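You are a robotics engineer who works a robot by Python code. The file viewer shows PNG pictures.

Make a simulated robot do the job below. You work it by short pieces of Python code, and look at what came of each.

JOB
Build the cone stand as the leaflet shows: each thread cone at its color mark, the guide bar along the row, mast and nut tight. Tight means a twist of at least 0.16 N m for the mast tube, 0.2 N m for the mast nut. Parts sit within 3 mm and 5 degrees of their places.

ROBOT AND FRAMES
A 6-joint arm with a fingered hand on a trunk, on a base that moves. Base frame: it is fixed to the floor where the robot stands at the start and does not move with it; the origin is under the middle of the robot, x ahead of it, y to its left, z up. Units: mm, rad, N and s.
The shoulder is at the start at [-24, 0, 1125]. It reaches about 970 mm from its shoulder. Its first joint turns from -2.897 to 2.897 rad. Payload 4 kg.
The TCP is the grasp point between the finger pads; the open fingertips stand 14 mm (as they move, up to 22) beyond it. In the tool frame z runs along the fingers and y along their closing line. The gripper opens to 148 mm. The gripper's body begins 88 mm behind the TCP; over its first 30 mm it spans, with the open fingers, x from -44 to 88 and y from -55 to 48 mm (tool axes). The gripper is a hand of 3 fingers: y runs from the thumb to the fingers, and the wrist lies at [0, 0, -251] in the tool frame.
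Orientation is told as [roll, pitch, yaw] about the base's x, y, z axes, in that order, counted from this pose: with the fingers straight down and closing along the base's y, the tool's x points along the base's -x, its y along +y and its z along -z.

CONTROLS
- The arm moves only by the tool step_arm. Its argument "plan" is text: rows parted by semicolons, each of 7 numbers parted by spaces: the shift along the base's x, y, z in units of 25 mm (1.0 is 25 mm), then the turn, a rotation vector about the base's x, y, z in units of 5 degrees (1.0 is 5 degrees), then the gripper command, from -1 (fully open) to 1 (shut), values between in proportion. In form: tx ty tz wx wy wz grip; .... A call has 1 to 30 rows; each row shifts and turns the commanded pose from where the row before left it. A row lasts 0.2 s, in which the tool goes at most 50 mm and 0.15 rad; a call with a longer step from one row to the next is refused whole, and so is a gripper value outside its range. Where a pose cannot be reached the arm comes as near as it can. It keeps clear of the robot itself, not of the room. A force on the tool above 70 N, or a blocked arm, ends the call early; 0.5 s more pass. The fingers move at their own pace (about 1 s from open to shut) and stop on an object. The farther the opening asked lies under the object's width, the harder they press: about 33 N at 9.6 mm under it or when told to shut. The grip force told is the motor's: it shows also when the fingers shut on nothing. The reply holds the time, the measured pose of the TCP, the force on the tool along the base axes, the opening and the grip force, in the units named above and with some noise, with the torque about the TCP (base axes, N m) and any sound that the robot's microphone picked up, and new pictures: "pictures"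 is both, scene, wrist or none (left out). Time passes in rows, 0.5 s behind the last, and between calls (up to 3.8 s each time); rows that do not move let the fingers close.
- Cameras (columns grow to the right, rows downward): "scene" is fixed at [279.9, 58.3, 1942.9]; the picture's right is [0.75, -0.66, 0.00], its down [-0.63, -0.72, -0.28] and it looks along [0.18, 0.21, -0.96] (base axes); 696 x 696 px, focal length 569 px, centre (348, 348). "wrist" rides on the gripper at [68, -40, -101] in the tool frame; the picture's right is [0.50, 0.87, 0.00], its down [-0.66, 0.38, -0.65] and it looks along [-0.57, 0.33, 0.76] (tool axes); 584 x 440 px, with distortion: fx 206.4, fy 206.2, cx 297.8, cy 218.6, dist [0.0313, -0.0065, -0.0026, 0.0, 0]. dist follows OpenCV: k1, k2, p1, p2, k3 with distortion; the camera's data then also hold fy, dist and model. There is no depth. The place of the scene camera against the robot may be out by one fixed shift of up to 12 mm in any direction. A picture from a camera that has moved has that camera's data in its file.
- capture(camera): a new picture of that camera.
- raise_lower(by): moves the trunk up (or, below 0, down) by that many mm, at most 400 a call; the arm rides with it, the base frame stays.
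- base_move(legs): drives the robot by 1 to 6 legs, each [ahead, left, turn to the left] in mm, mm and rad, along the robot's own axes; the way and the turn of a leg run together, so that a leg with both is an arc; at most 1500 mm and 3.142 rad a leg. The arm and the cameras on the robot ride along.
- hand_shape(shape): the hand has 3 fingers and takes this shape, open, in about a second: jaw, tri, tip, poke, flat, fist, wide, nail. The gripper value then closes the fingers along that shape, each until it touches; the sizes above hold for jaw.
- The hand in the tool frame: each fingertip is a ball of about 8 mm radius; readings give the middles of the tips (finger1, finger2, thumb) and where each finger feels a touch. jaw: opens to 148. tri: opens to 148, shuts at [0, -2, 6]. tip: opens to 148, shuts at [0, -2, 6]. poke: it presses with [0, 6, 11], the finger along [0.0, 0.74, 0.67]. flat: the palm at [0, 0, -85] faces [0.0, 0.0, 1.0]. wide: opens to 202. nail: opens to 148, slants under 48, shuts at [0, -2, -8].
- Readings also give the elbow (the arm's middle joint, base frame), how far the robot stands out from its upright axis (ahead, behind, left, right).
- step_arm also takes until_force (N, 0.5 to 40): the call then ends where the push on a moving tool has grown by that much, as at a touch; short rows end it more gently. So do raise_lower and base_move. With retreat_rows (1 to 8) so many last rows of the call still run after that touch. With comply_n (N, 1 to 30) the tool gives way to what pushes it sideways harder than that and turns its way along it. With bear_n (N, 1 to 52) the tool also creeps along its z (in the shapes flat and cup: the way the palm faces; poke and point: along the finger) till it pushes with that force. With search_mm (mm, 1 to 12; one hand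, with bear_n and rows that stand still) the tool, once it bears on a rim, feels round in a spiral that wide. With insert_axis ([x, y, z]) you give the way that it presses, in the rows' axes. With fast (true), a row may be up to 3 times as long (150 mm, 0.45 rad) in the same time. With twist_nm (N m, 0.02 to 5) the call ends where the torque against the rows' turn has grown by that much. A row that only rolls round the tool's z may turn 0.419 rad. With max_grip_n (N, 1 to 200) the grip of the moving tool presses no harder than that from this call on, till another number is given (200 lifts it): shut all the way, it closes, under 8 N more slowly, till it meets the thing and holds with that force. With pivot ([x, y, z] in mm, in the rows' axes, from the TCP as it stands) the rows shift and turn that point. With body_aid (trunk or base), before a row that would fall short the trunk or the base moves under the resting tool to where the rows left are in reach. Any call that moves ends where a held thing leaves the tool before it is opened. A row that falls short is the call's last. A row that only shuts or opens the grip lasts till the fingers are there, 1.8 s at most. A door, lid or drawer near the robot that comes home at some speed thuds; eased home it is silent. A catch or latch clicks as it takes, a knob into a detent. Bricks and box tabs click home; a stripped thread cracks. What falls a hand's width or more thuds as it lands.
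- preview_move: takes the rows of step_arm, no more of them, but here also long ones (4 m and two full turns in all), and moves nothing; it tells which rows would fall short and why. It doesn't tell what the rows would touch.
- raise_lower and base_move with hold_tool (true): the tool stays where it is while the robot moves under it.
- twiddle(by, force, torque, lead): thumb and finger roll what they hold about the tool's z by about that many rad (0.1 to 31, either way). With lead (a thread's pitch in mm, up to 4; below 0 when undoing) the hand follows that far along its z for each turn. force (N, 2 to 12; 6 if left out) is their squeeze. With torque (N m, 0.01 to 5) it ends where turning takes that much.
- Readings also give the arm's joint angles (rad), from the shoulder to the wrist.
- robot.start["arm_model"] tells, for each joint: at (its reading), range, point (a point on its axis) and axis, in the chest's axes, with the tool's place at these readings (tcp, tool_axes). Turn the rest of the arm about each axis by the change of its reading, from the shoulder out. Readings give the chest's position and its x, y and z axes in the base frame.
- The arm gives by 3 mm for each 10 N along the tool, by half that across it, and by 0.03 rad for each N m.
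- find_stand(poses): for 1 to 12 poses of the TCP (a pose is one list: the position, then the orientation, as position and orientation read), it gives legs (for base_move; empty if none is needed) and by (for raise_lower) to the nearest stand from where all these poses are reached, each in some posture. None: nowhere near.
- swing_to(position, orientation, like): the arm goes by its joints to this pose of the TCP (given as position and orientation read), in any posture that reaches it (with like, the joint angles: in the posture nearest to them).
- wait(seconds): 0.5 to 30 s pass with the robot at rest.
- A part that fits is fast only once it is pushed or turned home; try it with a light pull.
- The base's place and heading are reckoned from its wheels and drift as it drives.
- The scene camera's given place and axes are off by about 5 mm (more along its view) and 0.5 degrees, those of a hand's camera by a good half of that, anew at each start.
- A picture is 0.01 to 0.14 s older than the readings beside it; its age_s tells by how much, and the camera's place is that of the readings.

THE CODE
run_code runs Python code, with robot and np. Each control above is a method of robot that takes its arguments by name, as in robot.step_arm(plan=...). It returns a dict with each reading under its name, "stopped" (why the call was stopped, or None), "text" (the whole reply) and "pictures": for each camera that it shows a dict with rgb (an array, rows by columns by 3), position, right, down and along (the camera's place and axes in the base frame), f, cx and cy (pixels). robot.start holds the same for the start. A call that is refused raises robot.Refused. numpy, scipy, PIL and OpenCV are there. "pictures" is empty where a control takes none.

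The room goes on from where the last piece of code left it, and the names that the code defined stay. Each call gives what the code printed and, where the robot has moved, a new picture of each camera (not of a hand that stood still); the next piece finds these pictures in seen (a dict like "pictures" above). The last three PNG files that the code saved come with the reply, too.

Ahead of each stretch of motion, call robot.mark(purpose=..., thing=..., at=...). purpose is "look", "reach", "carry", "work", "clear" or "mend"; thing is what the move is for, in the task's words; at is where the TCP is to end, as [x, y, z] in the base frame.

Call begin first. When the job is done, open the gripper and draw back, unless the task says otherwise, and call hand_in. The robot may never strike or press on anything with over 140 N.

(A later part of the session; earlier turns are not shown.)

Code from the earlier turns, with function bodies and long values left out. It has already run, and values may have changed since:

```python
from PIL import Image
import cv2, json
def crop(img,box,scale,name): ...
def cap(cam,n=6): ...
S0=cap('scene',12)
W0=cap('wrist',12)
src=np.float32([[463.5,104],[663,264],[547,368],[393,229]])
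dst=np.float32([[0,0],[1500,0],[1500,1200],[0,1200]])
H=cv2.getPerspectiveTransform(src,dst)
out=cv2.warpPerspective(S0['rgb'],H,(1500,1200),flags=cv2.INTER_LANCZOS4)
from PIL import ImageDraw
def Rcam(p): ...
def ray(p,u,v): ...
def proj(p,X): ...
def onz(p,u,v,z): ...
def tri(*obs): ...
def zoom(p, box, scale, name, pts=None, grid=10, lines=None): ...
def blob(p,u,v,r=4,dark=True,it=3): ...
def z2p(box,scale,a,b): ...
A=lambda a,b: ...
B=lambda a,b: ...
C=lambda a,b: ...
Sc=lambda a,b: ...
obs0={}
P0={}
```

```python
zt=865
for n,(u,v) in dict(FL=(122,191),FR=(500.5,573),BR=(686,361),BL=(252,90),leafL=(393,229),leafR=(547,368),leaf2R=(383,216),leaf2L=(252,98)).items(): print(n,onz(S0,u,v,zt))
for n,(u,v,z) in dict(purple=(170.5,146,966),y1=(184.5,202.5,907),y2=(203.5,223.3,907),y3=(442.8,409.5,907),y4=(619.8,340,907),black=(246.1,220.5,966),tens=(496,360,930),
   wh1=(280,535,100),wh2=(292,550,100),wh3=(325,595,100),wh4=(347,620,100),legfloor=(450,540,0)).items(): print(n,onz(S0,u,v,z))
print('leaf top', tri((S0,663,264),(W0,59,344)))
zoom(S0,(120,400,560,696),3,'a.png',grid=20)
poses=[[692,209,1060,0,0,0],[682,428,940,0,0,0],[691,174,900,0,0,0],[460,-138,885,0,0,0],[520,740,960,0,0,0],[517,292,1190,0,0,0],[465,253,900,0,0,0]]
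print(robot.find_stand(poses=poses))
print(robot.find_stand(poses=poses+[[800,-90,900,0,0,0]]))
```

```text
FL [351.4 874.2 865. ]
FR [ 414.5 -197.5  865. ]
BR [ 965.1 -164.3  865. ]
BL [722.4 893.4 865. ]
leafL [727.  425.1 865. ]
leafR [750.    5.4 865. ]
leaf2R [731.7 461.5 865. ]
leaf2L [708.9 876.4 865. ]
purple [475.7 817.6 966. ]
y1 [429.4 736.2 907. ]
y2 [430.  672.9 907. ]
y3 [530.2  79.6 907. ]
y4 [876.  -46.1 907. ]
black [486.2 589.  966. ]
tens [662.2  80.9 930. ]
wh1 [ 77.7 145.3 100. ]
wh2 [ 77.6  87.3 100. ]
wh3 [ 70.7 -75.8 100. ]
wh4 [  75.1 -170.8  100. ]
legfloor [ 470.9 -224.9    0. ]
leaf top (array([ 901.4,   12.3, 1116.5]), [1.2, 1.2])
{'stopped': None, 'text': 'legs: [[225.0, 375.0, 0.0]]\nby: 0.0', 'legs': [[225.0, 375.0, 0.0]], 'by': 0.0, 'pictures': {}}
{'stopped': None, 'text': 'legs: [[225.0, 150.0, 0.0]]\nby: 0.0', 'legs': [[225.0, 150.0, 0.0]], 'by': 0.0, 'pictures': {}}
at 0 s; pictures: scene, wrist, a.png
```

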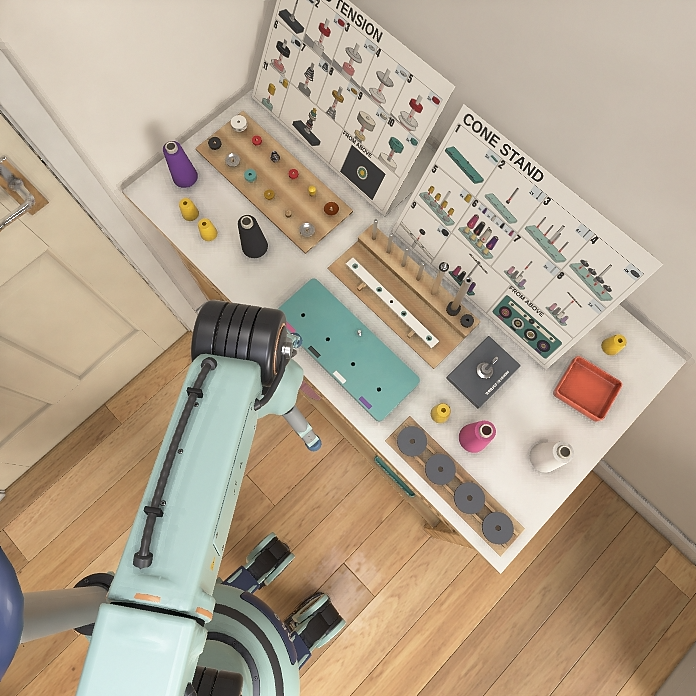

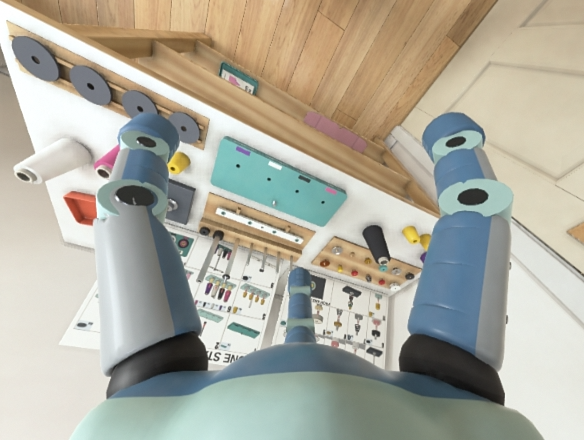

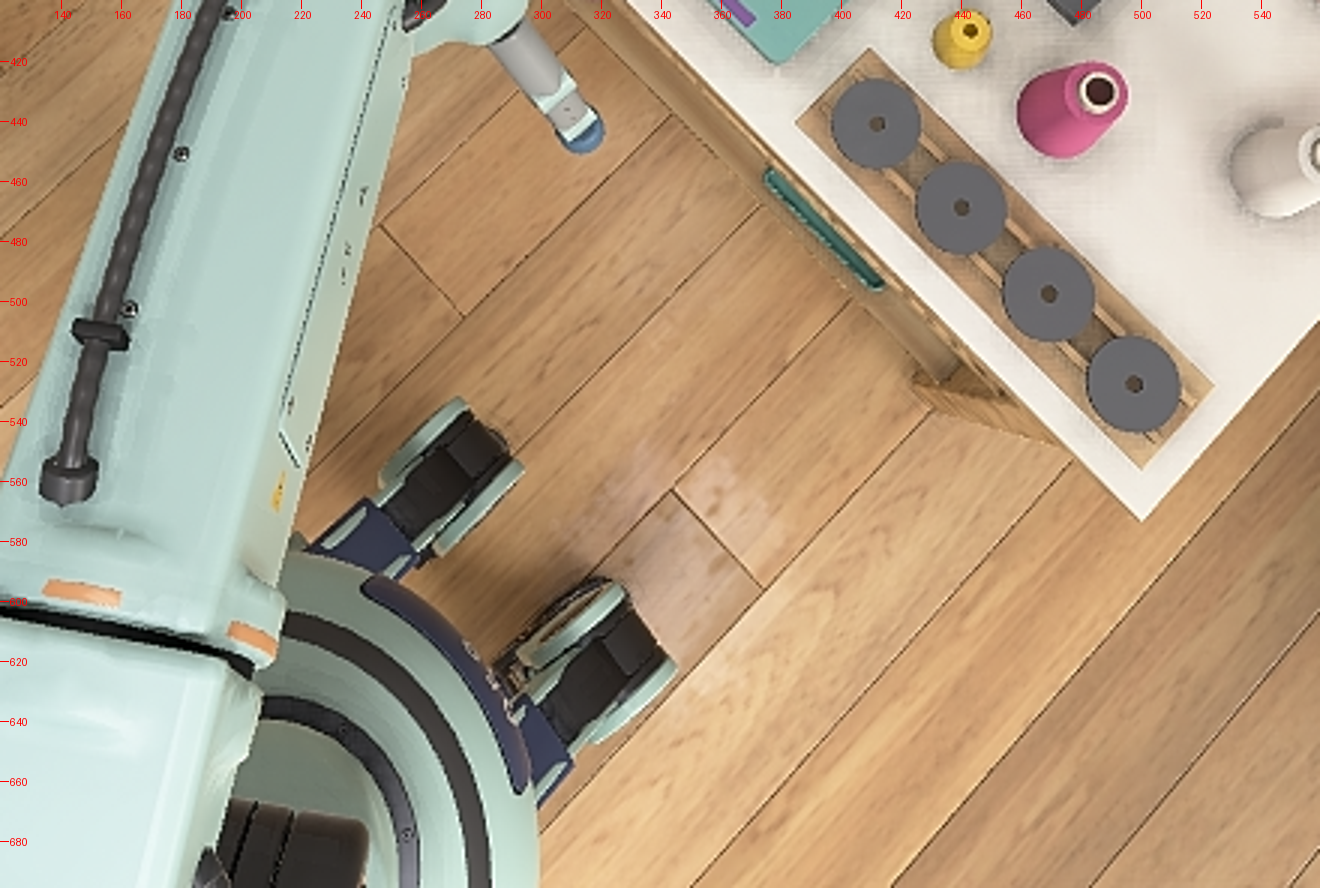

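```python
from scipy.spatial.transform import Rotation as Rot
from scipy.optimize import least_squares
for z in (700,800,850,900,950):
    P=np.array([onz(S0,u,v,z)[:2] for u,v in [(222,581),(245,587),(262,597),(285,625),(296,660),(299,690)]])
    r=least_squares(lambda q:np.hypot(P[:,0]-q[0],P[:,1]-q[1])-q[2],[0,0,100]); print(z,r.x,P[:,0].max())
for z in (300,400,500,600): print(z,onz(S0,284,543,z),onz(S0,336,607,z))
AM=robot.start['arm_model']; R0=np.diag([-1.,1,-1])
def Rtool(o): return Rot.from_euler('xyz',o).as_matrix()@R0
def fk(q,chest,caxes):
    R=np.eye(3);t=np.zeros(3);pts=[]
    for i in range(7):
        p=np.array(AM['point'][i]);a=np.array(AM['axis'][i]); pts.append(R@p+t)
        if np.linalg.norm(a)<.5: continue
        Ri=Rot.from_rotvec(a/np.linalg.norm(a)*(q[i]-AM['at'][i])).as_matrix()
        t=R@(p-Ri@p)+t; R=R@Ri
    Cc=np.array(caxes).T
    return Cc@(R@np.array(AM['tcp'])+t)+chest, Cc@R@np.array(AM['tool_axes']).T, [Cc@p+chest for p in pts]
st=robot.start
X,Rm,pts=fk(st['joint angles'],np.array(st['chest position']),st['chest axes']); print(X,Rm,np.array(pts))
for e in (0.035,0.3,0.6,1.0,2.565):
    q=list(st['joint angles']);q[3]=e; _,_,pp=fk(q,np.array(st['chest position']),st['chest axes']); print(e,np.linalg.norm(pp[5]-pp[1]))
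poses=[[692,209,1060,0,0,0],[682,428,940,0,0,0],[691,174,900,0,0,0],[460,-138,885,0,0,0],[476,818,960,0,0,0],[517,292,1190,0,0,0],[465,253,900,0,0,0]]
print(robot.find_stand(poses=poses)['text'])
print(robot.find_stand(poses=poses+[[876,-46,900,0,0,0]])['text'])
print(robot.find_stand(poses=poses+[[876,-46,900,0,-0.2,0]])['text'])
```

```text
700 [-140.     5.   184.8] 42.81806061162078
800 [-106.3    9.3  169.9] 61.89296119802188
850 [-89.4  11.4 162.5] 71.4304114912224
900 [-72.5  13.5 155.1] 80.96786178442295
950 [-55.6  15.7 147.6] 90.5053120776235
300 [ 94.6 112.5 300. ] [  96.2 -102.9  300. ]
400 [105.9 109.2 400. ] [107.3 -93.1 400. ]
500 [117.2 105.9 500. ] [118.5 -83.3 500. ]
600 [128.5 102.6 600. ] [129.7 -73.5 600. ]
[ 311.8  234.5 1174.5] [[-1. -0.  0.]
 [-0.  1.  0.]
 [-0.  0. -1.]] [[ -47.     0.7  959. ]
 [ -24.9    0.7 1125. ]
 [ -12.    -0.9 1236.6]
 [  47.5   19.  1493.9]
 [ 139.5   91.2 1496.4]
 [ 311.7  234.5 1425.2]
 [ 311.7  234.5 1355.2]]
0.035 721.2746260598151
0.3 723.3473820214638
0.6 710.422114311332
1.0 668.5151689933076
2.565 279.0170050406194
legs: [[225.0, 375.0, 0.0]]
by: 0.0
legs: None
by: None
legs: None
by: None
at 0 s; pictures: scene, wrist
```

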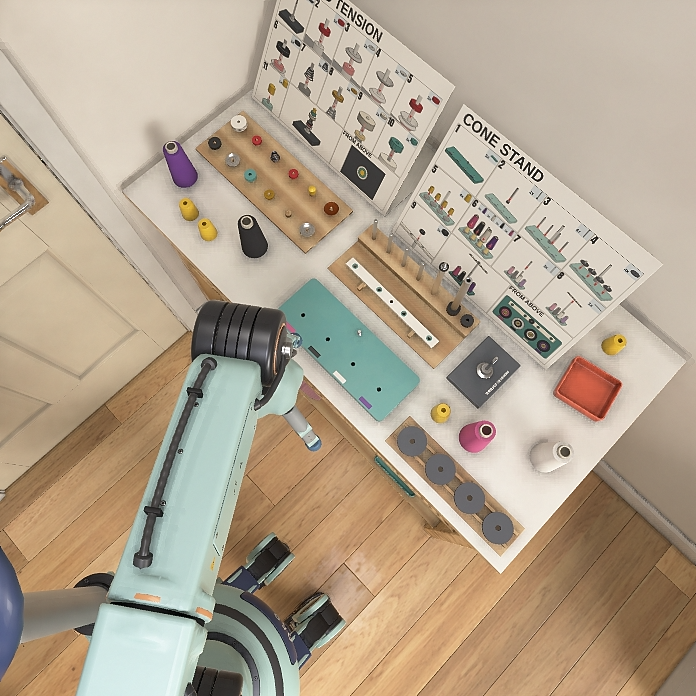

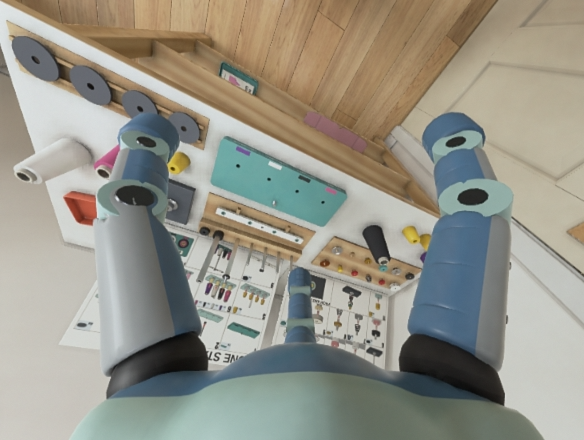

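```python
LOG=[]
def show(r,keys=('clock','position','orientation','force','wrist_torque','grip_width','finger_force','stopped')):
    global last; last=r; LOG.append(r.get('text'))
    print({k:r.get(k) for k in keys})
    ex={k:v for k,v in r.items() if k not in robot.start and k not in keys}
    if ex: print('  extra:',ex)
    return r
robot.mark(purpose='reach',thing='mast tube',at=[692,209,1005])
r=show(robot.hand_shape(shape='tip')); print(r['fingertips'])
r=show(robot.base_move(legs=[[140,275,0]])); print(r['text'])
W1=cap('wrist',6); S1=cap('scene',6)
print({k:v for k,v in W1.items() if k!='rgb'}); print({k:v for k,v in S1.items() if k!='rgb'})
zoom(W1,(0,0,584,440),2.5,'a.png',grid=20)
```

```text
{'clock': 0.9, 'position': [312.8, 234.6, 1174.1], 'orientation': [0.0, -0.001, 0.0], 'force': [-0.1, -0.1, -0.2], 'wrist_torque': [0.0, 0.01, -0.01], 'grip_width': 148.0, 'finger_force': 0.1, 'stopped': None}
[[71.1, 40.7, 5.6], [-70.4, 40.7, 7.0], [0.1, -81.4, 6.9]]
{'clock': 4.2, 'position': [454.8, 515.4, 1173.7], 'orientation': [0.0, -0.001, 0.002], 'force': [0.5, -0.7, 0.2], 'wrist_torque': [-0.02, 0.0, -0.04], 'grip_width': 148.0, 'finger_force': 0.1, 'stopped': None}
clock: 4.2
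position: [454.8, 515.4, 1173.7]
orientation: [0.0, -0.001, 0.002]
force: [0.5, -0.7, 0.2]
wrist_torque: [-0.02, 0.0, -0.04]
grip_width: 148.0
finger_force: 0.1
shape: tip
fingertips: [[71.1, 40.7, 5.6], [-70.4, 40.7, 7.0], [0.1, -81.4, 6.9]]
joint angles: [-0.672, -0.023, 0.0, 1.799, -0.087, 1.262, -0.878]
elbow: [188.4, 300.8, 1492.4]
trunk travel left (down, up): [-275.0, 42.0]
robot x, y, heading: [144.5, 279.5, 0.002]
stands out: [395.0, 278.0, 334.0, 260.0]
chest position: [87.7, 279.8, 1128.6]
chest axes: [[0.9912, 0.0017, -0.1325], [-0.0018, 1.0, -0.0003], [0.1325, 0.0005, 0.9912]]
{'position': array([ 384.8,  474. , 1277.4]), 'right': array([-0.5,  0.9, -0. ]), 'down': array([0.7, 0.4, 0.7]), 'along': array([ 0.6,  0.3, -0.8]), 'f': 206.4, 'cx': 297.8, 'cy': 218.6, 'fy': 206.2, 'dist': array([ 0., -0., -0.,  0.,  0.]), 'model': 'radial', 'age_s': 0.086, 'n': 6}
{'position': array([ 279.9,   58.3, 1942.9]), 'right': array([ 0.8, -0.7,  0. ]), 'down': array([-0.6, -0.7, -0.3]), 'along': array([ 0.2,  0.2, -1. ]), 'f': 569.0, 'cx': 348.0, 'cy': 348.0, 'age_s': 0.07, 'n': 6}
at 4 s; pictures: scene, wrist, a.png
```

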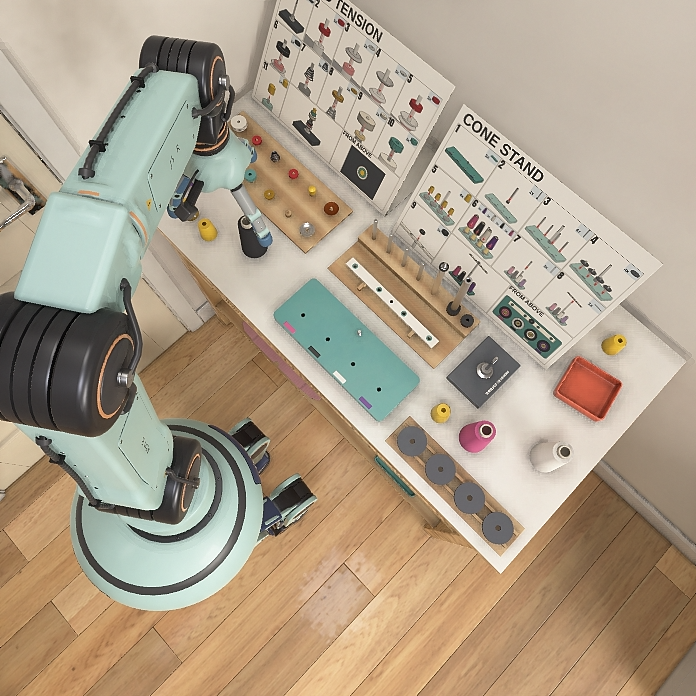

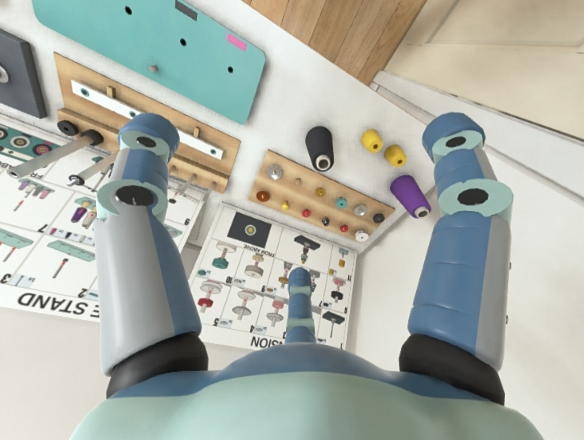

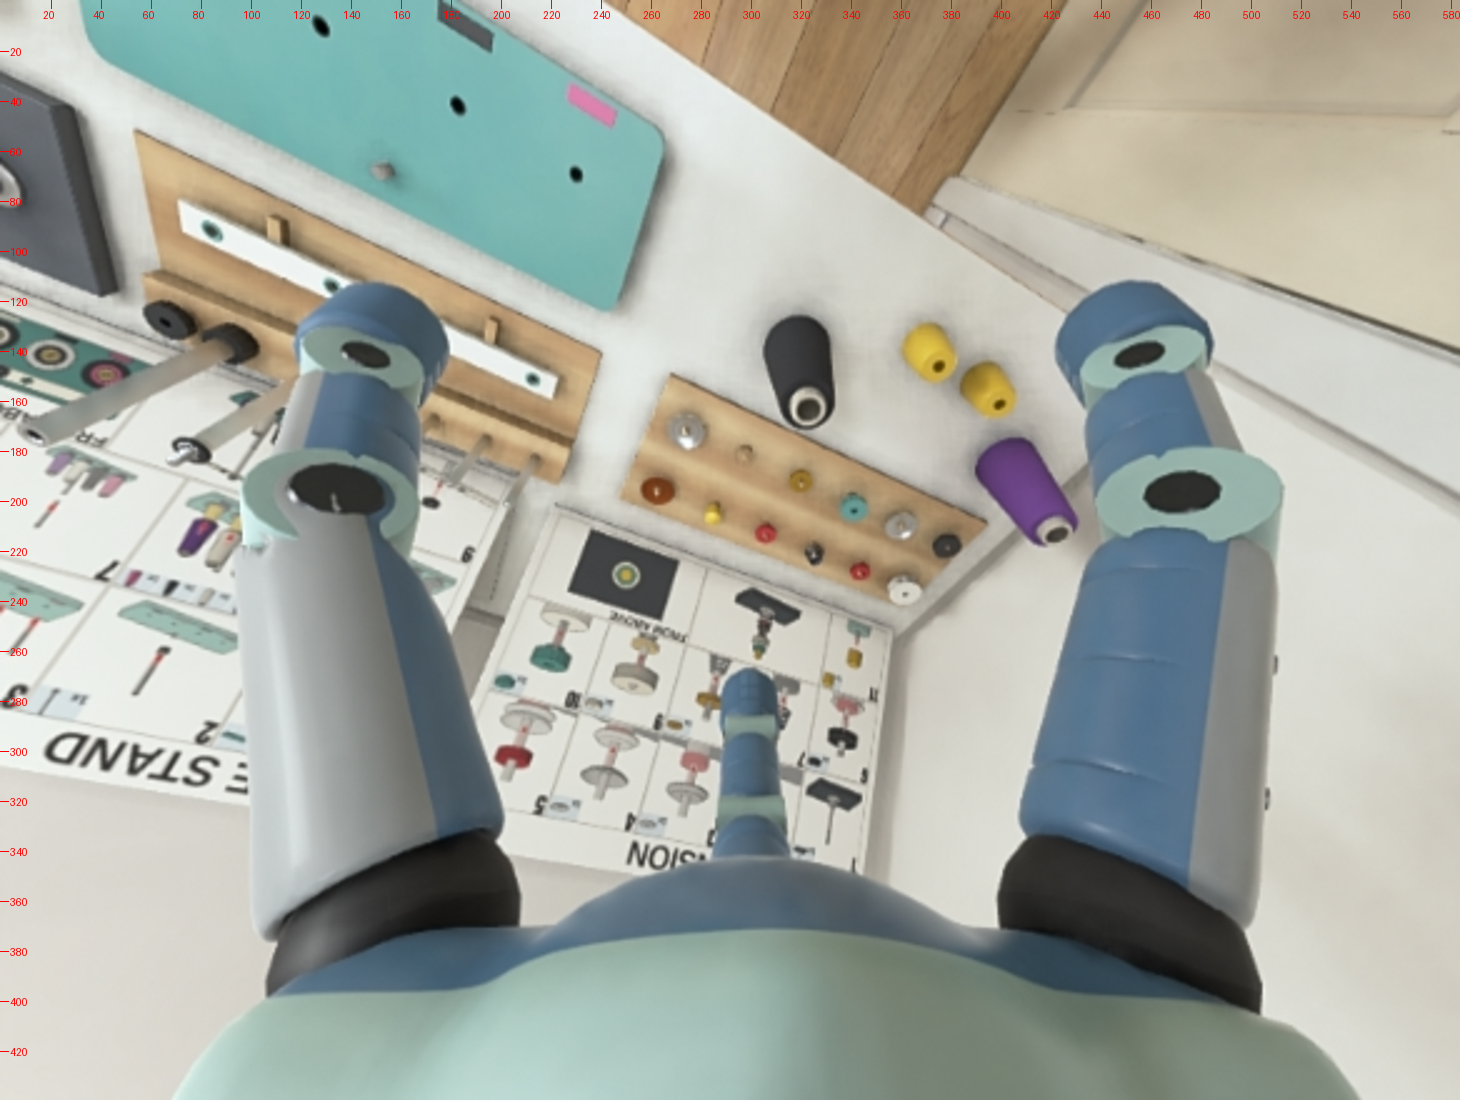

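```python
from scipy.spatial.transform import Slerp
def g_of(w): return float(np.clip(1-2*w/148.,-1,1))
def Ryaw(deg,tilt=None):
    R=Rot.from_euler('z',deg,degrees=True)
    return R if tilt is None else Rot.from_rotvec(np.radians(tilt))*R
STATE={'w':148.}
def cur(): return np.array(last['position'],float),Rot.from_euler('xyz',last['orientation'])
def rows_to(wps,v=42,wmax=0.13,rad=40,start=None,ease=True):
    """wps: list of (pos, rot or yaw deg or None, opening or None)"""
    p0,r0=cur() if start is None else start
    Ps=[p0];Rs=[r0];Ws=[STATE['w']]
    for p,r,w in wps:
        Ps.append(np.array(p,float)); Rs.append(Rs[-1] if r is None else (r if isinstance(r,Rot) else Ryaw(r))); Ws.append(Ws[-1] if w is None else w)
    n=len(Ps)-1; T=np.linspace(0,n,400*n+1)
    L=[np.linalg.norm(Ps[i+1]-Ps[i]) for i in range(n)]
    lin=lambda t:np.array([np.interp(t,range(n+1),[p[k] for p in Ps]) for k in range(3)]).T
    X=lin(T); rads=rad if hasattr(rad,'__len__') else [rad]*n
    for i in range(1,n):
        d=min(rads[i-1],L[i-1]*.5,L[i]*.5)
        if d<=0: continue
        a,b=i-d/L[i-1],i+d/L[i]; m=(T>=a)&(T<=b)
        s=np.where(T[m]<i,(T[m]-a)/(i-a)*.5,.5+(T[m]-i)/(b-i)*.5)[:,None]
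        X[m]=(1-s)**2*lin(a)+2*s*(1-s)*Ps[i]+s*s*lin(b)
    sl=Slerp(range(n+1),Rot.concatenate(Rs)); RR=sl(T)
    ds=np.maximum(np.linalg.norm(np.diff(X,axis=0),axis=1)/v,(RR[1:]*RR[:-1].inv()).magnitude()/wmax)+1e-9
    S=np.r_[0,np.cumsum(ds)]; tot=S[-1]
    if ease:
        N=int(np.ceil(tot))
        while True:
            k=np.arange(N); prof=np.minimum(1,np.minimum((k+1)/2.5,(N-k)/3.))
            if prof.sum()>=tot-1e-6: break
            N+=1
    else: N=max(1,int(np.ceil(tot-1e-3))); prof=np.ones(N)
    sk=np.r_[0,np.cumsum(prof)]/prof.sum()*tot; tk=np.clip(np.interp(sk,S,T),0,n)
    Xk=np.array([np.interp(tk,T,X[:,k]) for k in range(3)]).T; Rk=sl(tk); Wk=np.interp(tk,range(n+1),Ws)
    rows=[]
    for k in range(N):
        rows.append(list((Xk[k+1]-Xk[k])/25)+list(np.degrees((Rk[k+1]*Rk[k].inv()).as_rotvec())/5)+[g_of(Wk[k+1])])
    return rows,Ws[-1]
def fmt(rows): return '; '.join(' '.join('%.4f'%x for x in r) for r in rows)
def step(rows,quiet=False,**kw):
    kw.setdefault('pictures','none')
    r=robot.step_arm(plan=fmt(rows),**kw); STATE['w']=(1-rows[-1][6])*74
    return show(r)
def go(wps,v=42,rad=40,wmax=0.13,ease=True,tail=0,**kw):
    rows,w=rows_to(wps,v=v,rad=rad,wmax=wmax,ease=ease); rows+=[[0]*6+[rows[-1][6]]]*tail
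    while len(rows)>30:
        r=step(rows[:30],**kw); rows=rows[30:]
        if r['stopped']: return r
    return step(rows,**kw)
def pv(wps):
    rows,w=rows_to(wps,v=90,wmax=.25,ease=False); print(robot.preview_move(plan=fmt(rows))['text'])
IM={}
def snap(name,n=4,scene=False):
    global last
    ims=[];pos=[];ax=[];tp=[];to=[]
    for i in range(n):
        r=robot.capture(camera='wrist'); p=r['pictures']['wrist']; ims.append(p['rgb'].astype(np.float32)); pos.append(p['position']); ax.append(Rcam(p))
        if 'position' in r: tp.append(r['position']); to.append(r['orientation'])
    p=dict(p); p['rgb']=np.clip(np.mean(ims,0)+.5,0,255).astype(np.uint8); p['position']=np.mean(pos,0)
    U,_,Vt=np.linalg.svd(np.mean(ax,0)); p['right'],p['down'],p['along']=U@Vt
    p['tcp']=np.mean(tp,0) if tp else np.array(last['position']); p['ori']=np.mean(to,0) if to else np.array(last['orientation']); p['tips']=r.get('fingertips',last['fingertips']); p['stand']=STAND
    IM[name]=p; return p
STAND=1
W0['stand']=0; W1['stand']=1; IM['w0']=W0; IM['w1']=W1
pv([((560,380,1125),0,70),((692,209,1075),0,50),((692,209,1005),0,50)])
r=go([((560,380,1125),0,70)])
p=snap('w2'); print(p['tcp'],p['tips'],last['joint angles'],last['chest position'])
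zoom(p,(0,0,584,440),2.5,'a.png',grid=20)
```

```text
every row is in reach
fingertips at the last pose, as now bent (base frame): [[620.0, 249.0, 1000.0], [762.0, 249.0, 1000.0], [691.0, 126.0, 1000.0]]
{'clock': 6.1, 'position': [558.6, 380.0, 1126.8], 'orientation': [0.002, -0.001, 0.002], 'force': [-0.9, -0.1, -0.3], 'wrist_torque': [0.01, -0.02, -0.03], 'grip_width': 75.5, 'finger_force': 3.3, 'stopped': None}
  extra: {"joints allow a turn about the tool's z of": [4.189, -1.571]}
[ 558.6  380.  1126.8] [[37.9, 22.5, 5.8], [-37.1, 22.1, 6.0], [0.1, -48.7, 5.8]] [-0.237, 0.098, 0.0, 1.763, -0.033, 1.154, -1.323] [87.5, 279.7, 1128.6]
at 6 s; pictures: scene, wrist, a.png
```

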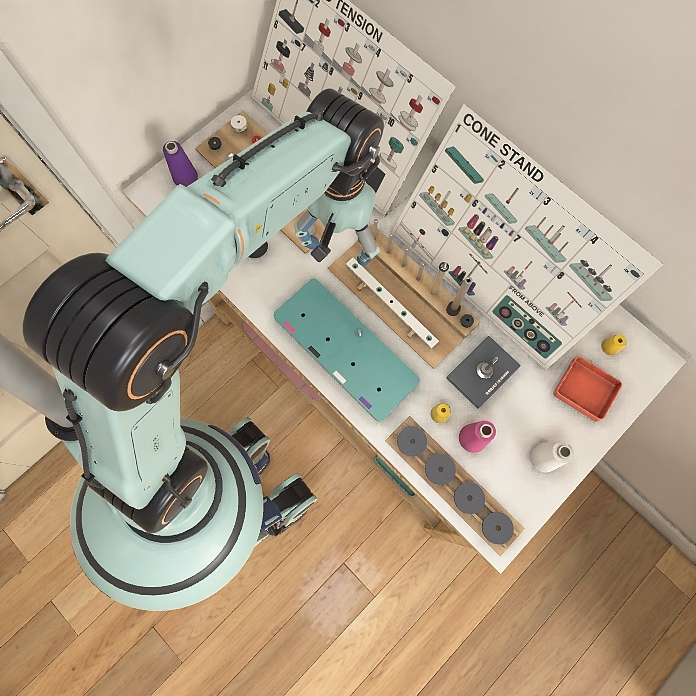

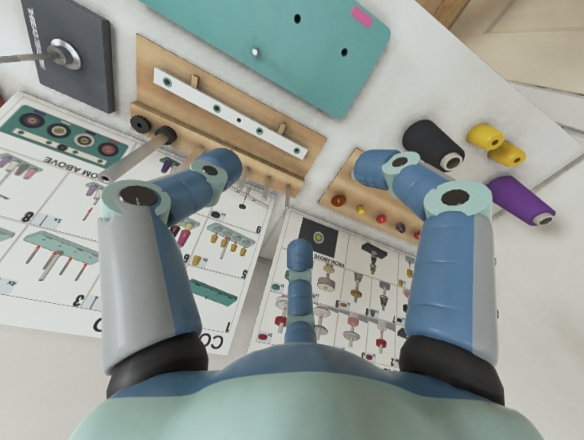

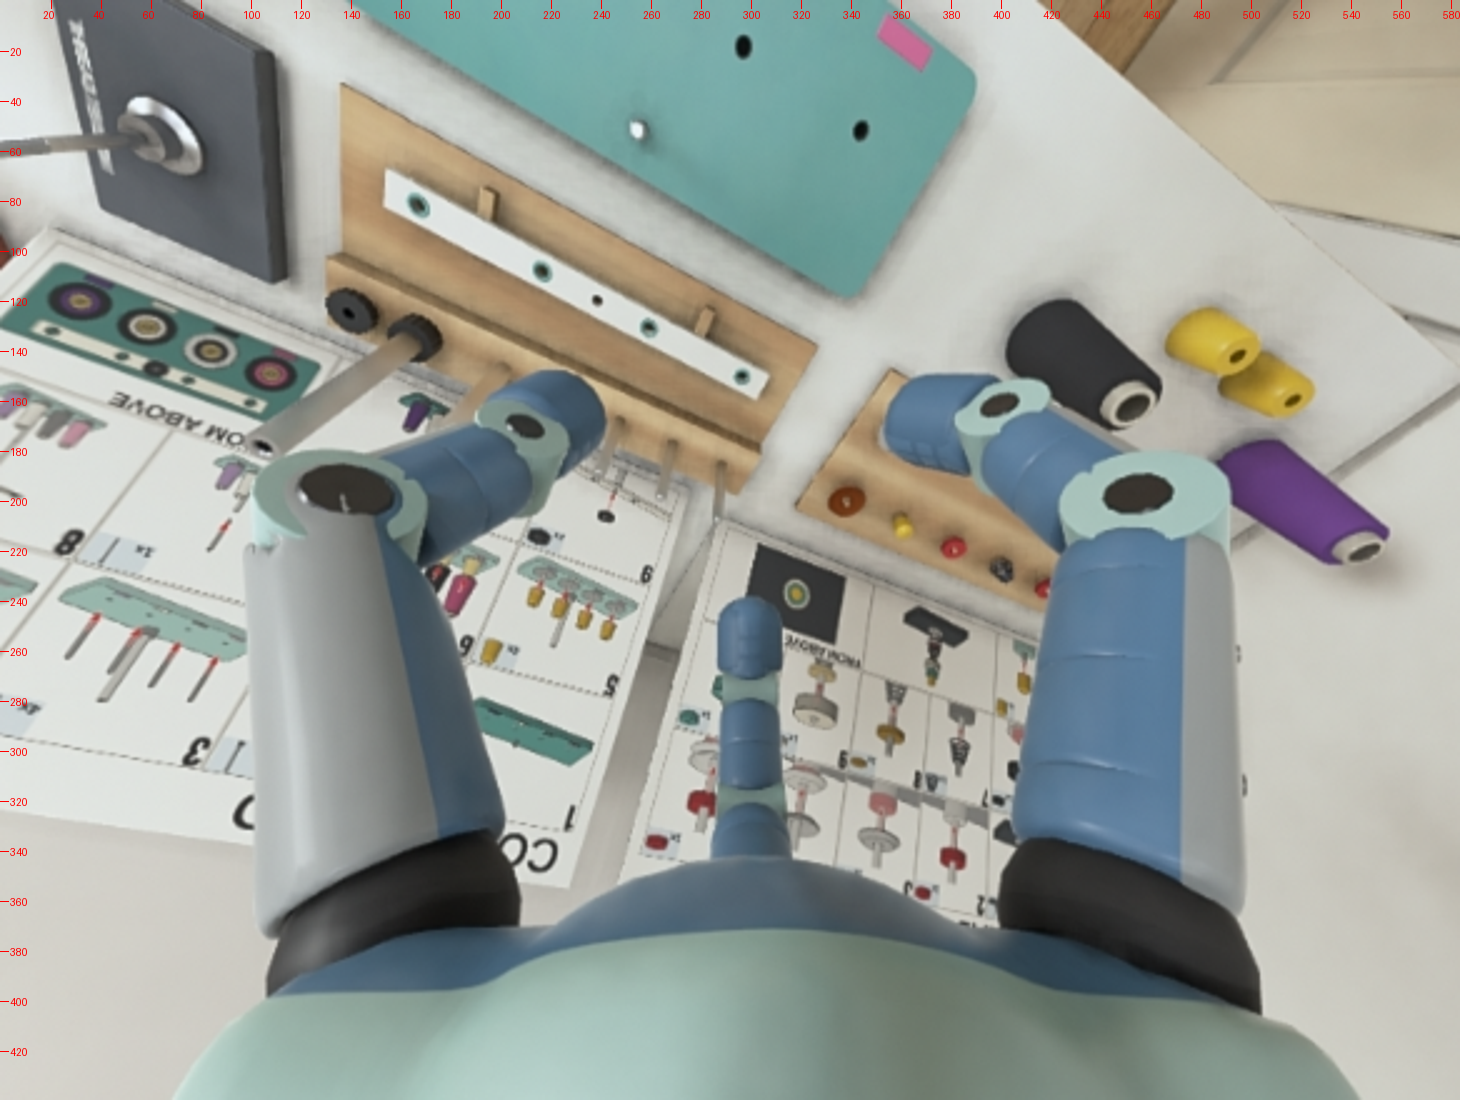

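```python
IM['s']=S1; S1['stand']=-1
OBS={}
def ob(im,name,uv,sig=0.5): OBS[(im,name)]=(np.array(uv,float),sig)
for n,(s_,w_) in obs0.items():
    good=n[0] in 'hed' and len(n)==2 or n=='bc'
    if n in('p1t','stud','rodcollar'): continue
    ob('s',n,s_,0.25 if good else 0.6); ob('w0',n,w_,0.25 if good else 0.7)
F=lambda a,b:z2p((0,0),2.5,a,b)
def obb(im,name,uv,r,sig=0.25,dark=True): q=blob(IM[im],*uv,r=r,dark=dark); ob(im,name,q,sig); return q
for n,uv,r in [('h1',F(576,174),4.5),('h2',F(458,105),5),('h3',F(321,26),6),('e4',F(212,230),5),('e1',F(533,379),4),('y2',F(938,366),3.5),('y1',F(999,404),3.5),('black',F(809,409),5.5),('purple',F(1057,534),5.5)]: obb('w1',n,uv,r,0.3 if n[0] in 'he' else .6)
for n,uv,r in [('h1',F(861,130),5.5),('h2',F(743,46),6.5),('e4',F(418,205),6),('e3',F(542,271),5),('e2',F(649,327),5),('e1',F(742,376),4.5),('bc',F(597,300),3.5),('y2',F(1237,355),4.5),('y1',F(1292,400),4.5),('black',F(1133,405),7.5),('purple',F(1363,549),7.5)]: obb('w2',n,uv,r,0.3 if n[0] in 'he' else .6)
for n,uv,r in [('y2',(203.5,223.3),3),('y1',(184.5,202.5),3),('black',(246.1,220.5),4.5),('purple',(170.5,146),4.5),('y3',(442.8,409.5),3.2),('y4',(619.8,340),3.2),('white',(564.5,451.2),6),('pink',(485.8,430),6)]: print(n,obb('s',n,uv,r,.5))
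zoom(IM['w2'],(90,20,340,220),6,'a.png',pts=[v[0] for k,v in OBS.items() if k[0]=='w2'])
zoom(IM['w1'],(0,40,260,220),6,'b.png',pts=[v[0] for k,v in OBS.items() if k[0]=='w1'])
# hand geometry in the tool frame
def toolcam(p):
    Rt=Rtool(p['ori']); q=dict(p); q['position']=Rt.T@(p['position']-p['tcp'])
    for k in('right','down','along'): q[k]=Rt.T@p[k]
    return q
tc=toolcam(IM['w2']); print(tc['position'],np.round(Rcam(tc),4).tolist())
print(proj(tc,IM['w2']['tips']))
for nm,uv in [('pip',F(346,488)),('dip',F(525,425))]:
    o,d=ray(tc,*uv); print(nm,o+d*(9-o[0])/d[0])
```

```text
y2 [203.6 223.3]
y1 [186.6 198.7]
black [245.8 221.1]
purple [177.4 148. ]
y3 [443.1 409.8]
y4 [619.8 340.3]
white [564.8 451.5]
pink [486.1 430.1]
[  68.6  -40.4 -101.1] [[0.4994, 0.8664, -0.0005], [-0.657, 0.3783, -0.652], [-0.5647, 0.3259, 0.7582]]
[[366.  173.5]
 [299.4 248.2]
 [224.2 169. ]]
pip [  9.  -66.1 -44.3]
dip [  9.  -52.9 -13.8]
at 6 s; pictures: a.png, b.png
```

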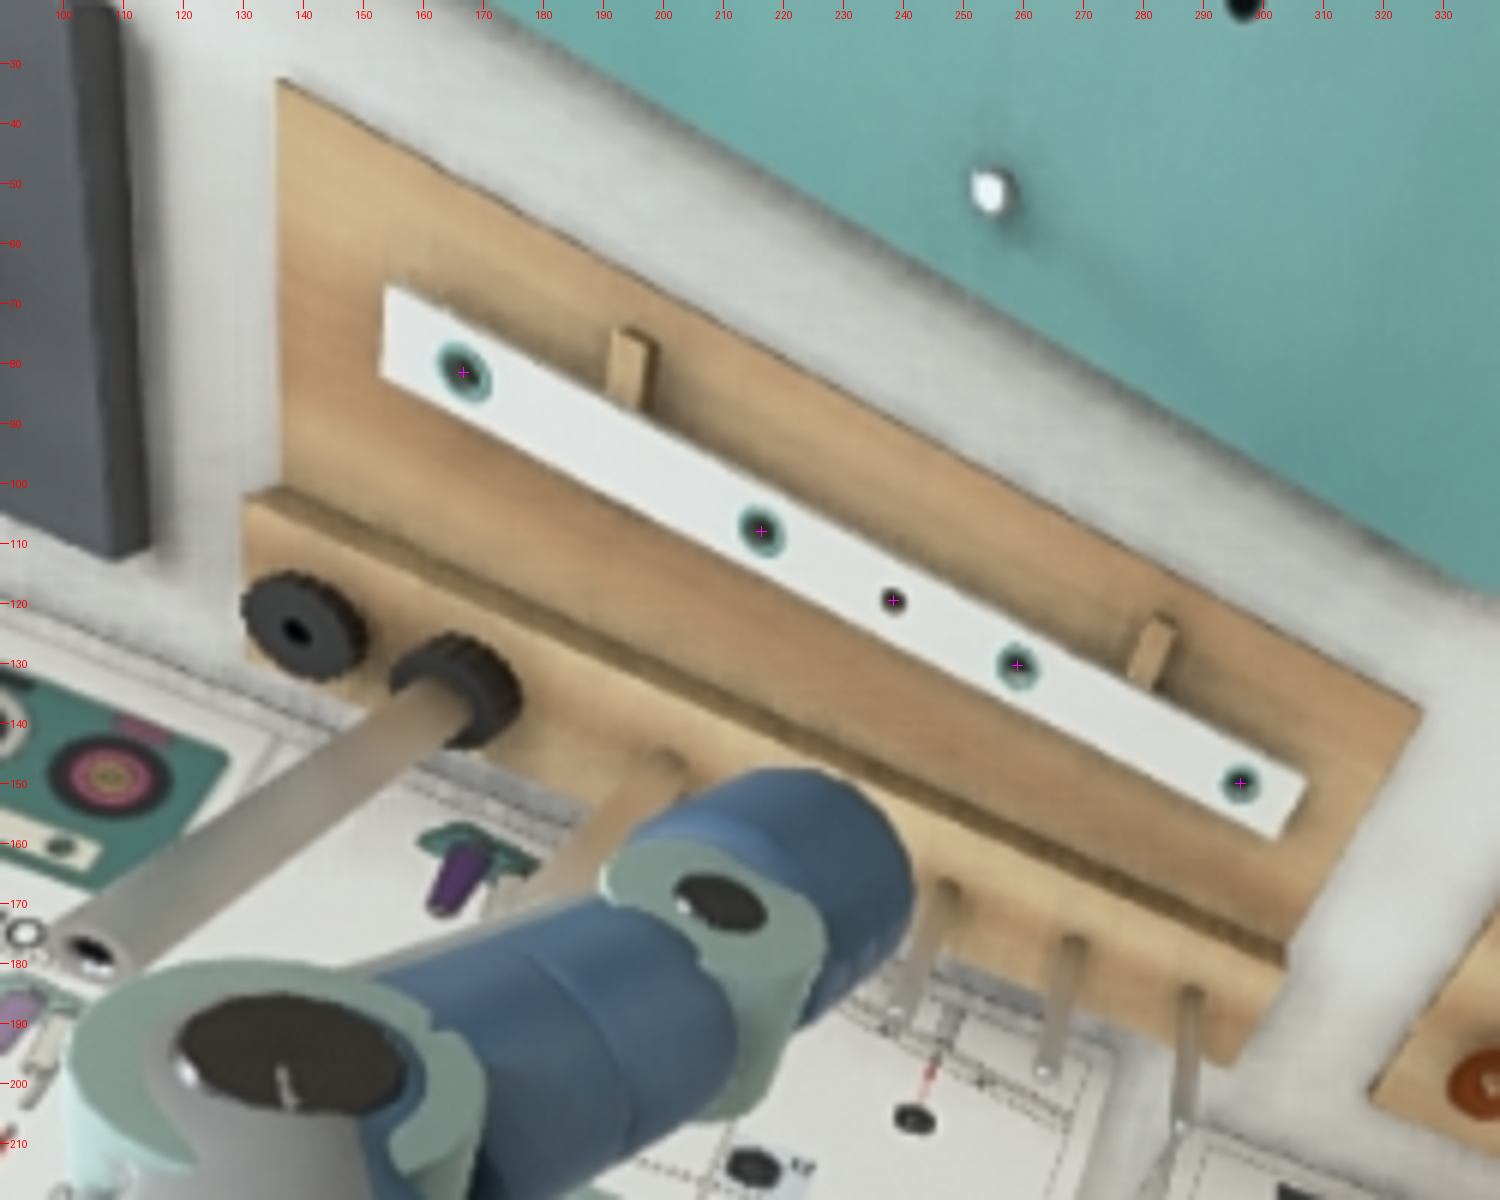

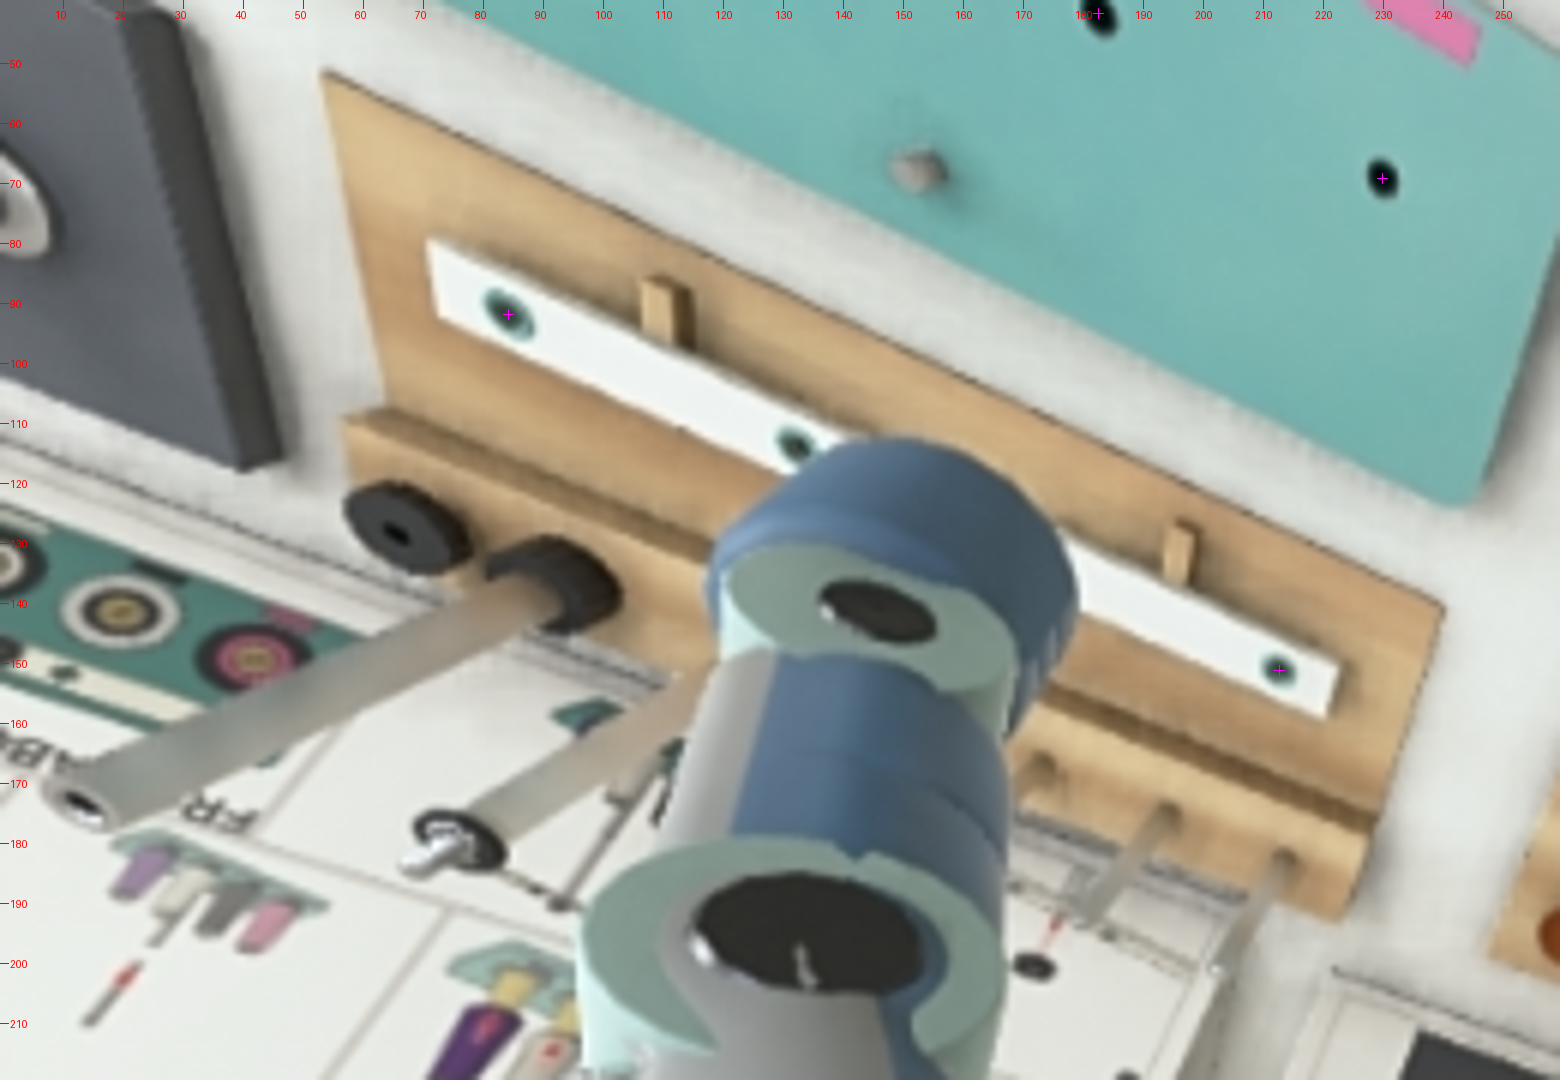

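```python
for n,uv,r in [('y1',(184.5,202.5),3),('purple',(170.5,146),4.5)]: q=blob(S0,*uv,r=r); ob('s',n,q,.5); print(n,q)
Z2=lambda a,b:z2p((90,20),6,a,b); Z1=lambda a,b:z2p((0,40),6,a,b)
for n,uv,s_ in [('tubetop',Z2(89,952),.5),('nut',Z2(296,631),.5),('tr2',Z2(277,78),.6),('tr1',Z2(1424,712),.6),('stud',Z2(988,190),.6),('p1b',Z2(1191,995),.8),('p2b',Z2(1075,944),.8),('p3b',Z2(948,889),.8),('p1t',Z2(1183,1127),.8),('p2t',Z2(1045,1070),.8),('p3t',Z2(901,1010),.8),('rodb',Z2(664,768),1)]: ob('w2',n,uv,s_)
for n,uv,s_ in [('tubetop',Z1(82,803),.5),('nut',Z1(397,534),.5),('tr2',Z1(322,71),.6),('tr1',Z1(1445,607),.6),('stud',Z1(906,166),1),('p1b',Z1(1284,864),.8),('p2b',Z1(1166,817),.8),('p3b',Z1(1040,770),.8),('p1t',Z1(1217,966),.8),('rodtop',Z1(416,866),.8)]: ob('w1',n,uv,s_)
ob('s','p1t',A(635,68),.6); ob('s','p3t',A(821,238),.6); ob('s','stud',A(538,730),.6); ob('s','rodtop',A(1050,330),1); ob('w0','rodtop',B(282,1246),1)
PT=dict(P0); CAL=dict(s=np.zeros(6),w=np.zeros(6),st={},im={})
SAMEZ=[['h1','h2','h3','h4'],['e1','e2','e3','e4'],['d1','d2','d3','d4'],['p1t','p2t','p3t','p4t'],['p1b','p2b','p3b','p4b','rodb'],['y1','y2','y3','y4'],['black','purple','pink','white'],['tr1','tr2']]
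SAMEXY=[('p1t','p1b'),('p2t','p2b'),('p3t','p3b'),('p4t','p4b'),('rodtop','rodb')]
REF=1
def fix(p,cal=None,name=None):
    cal=cal or CAL; q=dict(p); R=Rcam(p).T; pos=np.array(p['position'],float)
    if 'dist' not in p:
        d=cal['s']; pos=pos+d[:3]; R=R@Rot.from_rotvec(d[3:]/1000).as_matrix()
    else:
        d=cal['w']; pos=pos+R@d[:3]; R=R@Rot.from_rotvec(d[3:]/1000).as_matrix()
        if name in cal['im']:
            e=cal['im'][name]; pos=pos+e[:3]; R=Rot.from_rotvec(e[3:]/1000).as_matrix()@R
        if p['stand'] in cal['st']:
            e=cal['st'][p['stand']]; Rz=Rot.from_rotvec(e[3:]/1000).as_matrix(); c=np.array([500,280,900.]); pos=Rz@(pos-c)+c+e[:3]; R=Rz@R
    q['position']=pos; q['right'],q['down'],q['along']=R.T; return q
def cam(name): return fix(IM[name],name=name)
EXTRA=[]
def BA(verbose=True,only=None):
    global CAL
    ims=sorted({k[0] for k in OBS}); cnt={}
    for k in OBS: cnt[k[1]]=cnt.get(k[1],0)+1
    grp={n for g in SAMEZ for n in g}
    names=sorted(n for n in cnt if cnt[n]>=2 or n in grp)
    for n in names:
        if n not in PT:
            o=[(cam(k[0]),*v[0]) for k,v in OBS.items() if k[1]==n]; PT[n]=tri(*o)[0] if len(o)>1 else onz(*o[0],900)
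    sts=sorted({IM[i]['stand'] for i in ims}-{-1,REF}); wi=[i for i in ims if i!='s']
    x0=np.r_[CAL['s'],CAL['w'],np.ravel([CAL['st'].get(s,np.zeros(6)) for s in sts]),np.ravel([CAL['im'].get(i,np.zeros(6)) for i in wi]),np.ravel([PT[n] for n in names])]
    per={i:[(names.index(k[1]),v[0],v[1]) for k,v in OBS.items() if k[0]==i and k[1] in names] for i in ims}
    per={i:(np.array([a[0] for a in v]),np.array([a[1] for a in v]),np.array([a[2] for a in v])[:,None]) for i,v in per.items() if v}
    def un(x):
        c=dict(s=x[:6],w=x[6:12]);k=12
        c['st']={s:x[k+6*j:k+6*j+6] for j,s in enumerate(sts)};k+=6*len(sts)
        c['im']={s:x[k+6*j:k+6*j+6] for j,s in enumerate(wi)};k+=6*len(wi)
        return c,x[k:].reshape(-1,3)
    def res(x):
        c,P=un(x); r=[]
        for i,(ix,uv,sg) in per.items(): r.append(((np.atleast_2d(proj(fix(IM[i],c,i),P[ix]))-uv)/sg).ravel())
        r.append(c['s']/[9,9,10,8,8,8]); r.append(c['w']/[2.5,2.5,2.5,6,6,6])
        for s in sts: r.append(c['st'][s]/[8,8,.7,1,1,10])
        for i in wi: r.append(c['im'][i]/[.3,.3,.3,.8,.8,.8])
        D=dict(zip(names,P))
        for g in SAMEZ:
            z=np.array([D[n][2] for n in g if n in D]); r.append((z-z.mean())/.2)
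        for a,b in SAMEXY:
            if a in D and b in D: r.append((D[a][:2]-D[b][:2])/.7)
        for f in EXTRA: r.append(f(c,D))
        return np.concatenate(r)
    s=least_squares(res,x0,loss='soft_l1',f_scale=2,max_nfev=25,x_scale=1.)
    CAL,P=un(s.x); PT.update(zip(names,P)); sd=np.sqrt(np.diag(np.linalg.pinv(s.jac.T@s.jac))); cs,Ps=un(sd)
    print('cost',round(s.cost,1),'n',len(s.fun),'scene',CAL['s'],'wrist',CAL['w'],'+-',cs['w'],'stands',CAL['st'])
    if verbose:
        for n,X,e in zip(names,P,Ps):
            if only is None or n in only: print(' ',n,X,e)
    for (i,n),(uv,sg) in OBS.items():
        if n in names:
            e=proj(cam(i),PT[n])-uv
            if np.linalg.norm(e)>3.2*sg: print('  big',i,n,e)
BA()
```

```text
y1 [184.6 202.7]
purple [170.5 145.8]
cost 22.8 n 305 scene [  5.8   1.3 -12.5   3.2   4.4  -1.7] wrist [ 0.1  0.1 -2.4  3.4 -1.8 -1.3] +- [2.4 2.4 2.8 3.1 2.4 2.6] stands {0: array([2.7, 6.9, 0.3, 0. , 0.1, 1.6])}
  bc [620.8 304.9 872.7] [3.1 2.7 3.6]
  black [494.3 583.9 963.9] [2.9 2.8 3.1]
  d1 [465.4  75.7 867.3] [3.  2.9 3.4]
  d2 [469.2   4.7 867.4] [3.1 3.  3.4]
  d3 [473.5 -67.  867.4] [3.1 3.2 3.4]
  d4 [ 475.5 -137.9  867.4] [3.2 3.5 3.4]
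  dtr1 [429.3 111.  854.5] [3.3 2.9 5.7]
  dtr2 [497.4 114.8 848.8] [3.4 2.9 5.5]
  dtr3 [ 445.9 -176.8  853.1] [3.4 3.9 4. ]
  e1 [616.9 409.5 874.1] [3.  2.6 3.3]
  e2 [619.3 339.8 874.1] [3.  2.6 3.3]
  e3 [621.6 270.3 874. ] [3.  2.7 3.3]
  e4 [624.3 200.7 874.1] [3.  2.8 3.2]
  h1 [470.5 398.6 872.7] [2.9 2.6 3.1]
  h2 [474.6 328.8 872.7] [2.9 2.6 3.1]
  h3 [478.7 259.1 872.7] [2.9 2.6 3.1]
  h4 [482.7 189.4 872.7] [2.9 2.7 3.1]
  nut [701.8 176.5 886.5] [3.3 2.9 3.5]
  p1b [687.  430.6 874.7] [3.2 2.8 3.5]
  p1t [687.  430.6 944.6] [3.2 2.7 3.3]
  p2b [689.2 388.9 874.7] [3.2 2.7 3.5]
  p2t [689.1 388.8 944.6] [3.2 2.7 3.3]
  p3b [691.6 347.2 874.7] [3.1 2.7 3.5]
  p3t [691.4 347.3 944.6] [3.1 2.7 3.3]
  p4b [693.4 305.  874.7] [3.2 2.8 3.5]
  p4t [693.4 304.9 944.6] [3.2 2.8 3.3]
  pink [555.8   4.8 963.9] [3.1 3.1 3.1]
  purple [484.8 811.4 963.9] [3.2 3.4 3.1]
  rodb [697.5 263.1 874.7] [3.2 2.8 3.5]
  rodtop [ 697.2  263.  1008.1] [3.2 2.8 3.3]
  stud [528.1 296.7 886. ] [2.9 2.7 4. ]
  tr1 [576.6 449.2 855.9] [3.1 2.7 3.5]
  tr2 [594.  151.8 855.9] [3.1 2.9 3.5]
  tubetop [ 699.6  212.  1022.4] [3.1 2.8 3.1]
  white [ 630.2 -107.7  963.9] [3.4 3.4 3.1]
  y1 [441.  736.9 893.9] [3.1 3.3 3.4]
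  y2 [442.1 673.9 893.9] [3.1 3.1 3.4]
  y3 [542.4  79.4 893.9] [3.2 2.9 3.4]
  y4 [889.6 -45.9 893.9] [4.2 3.6 3.4]
at 6 s; pictures: none, as the robot has not moved
```

```python
def circ(c,r,n=48,axis=(0,0,1)):
    a=np.array(axis,float);a/=np.linalg.norm(a); u=np.cross(a,[1,0,0.01]);u/=np.linalg.norm(u);v=np.cross(a,u); t=np.linspace(0,2*np.pi,n+1)[:,None]
    return np.array(c)+r*(np.cos(t)*u+np.sin(t)*v)
def sph(q,c,r):
    d=np.array(c)-q['position'];L=np.linalg.norm(d); return proj(q,circ(q['position']+d*(1-r*r/L/L),r*np.sqrt(1-r*r/L/L),axis=d))
W0['tcp']=np.array(st['position']);W0['ori']=np.array(st['orientation']);W0['tips']=st['fingertips']
for nm,fn,box,sc in(('w2','a.png',(180,130,430,290),6),('w0','b.png',(100,100,510,300),4)):
    q=fix(IM[nm],dict(s=CAL['s'],w=np.zeros(6),st={},im={})); t=toolcam(q)
    zoom(IM[nm],box,sc,fn,lines=[sph(t,c,8) for c in IM[nm]['tips']])
```

```text
at 6 s; pictures: a.png, b.png
```

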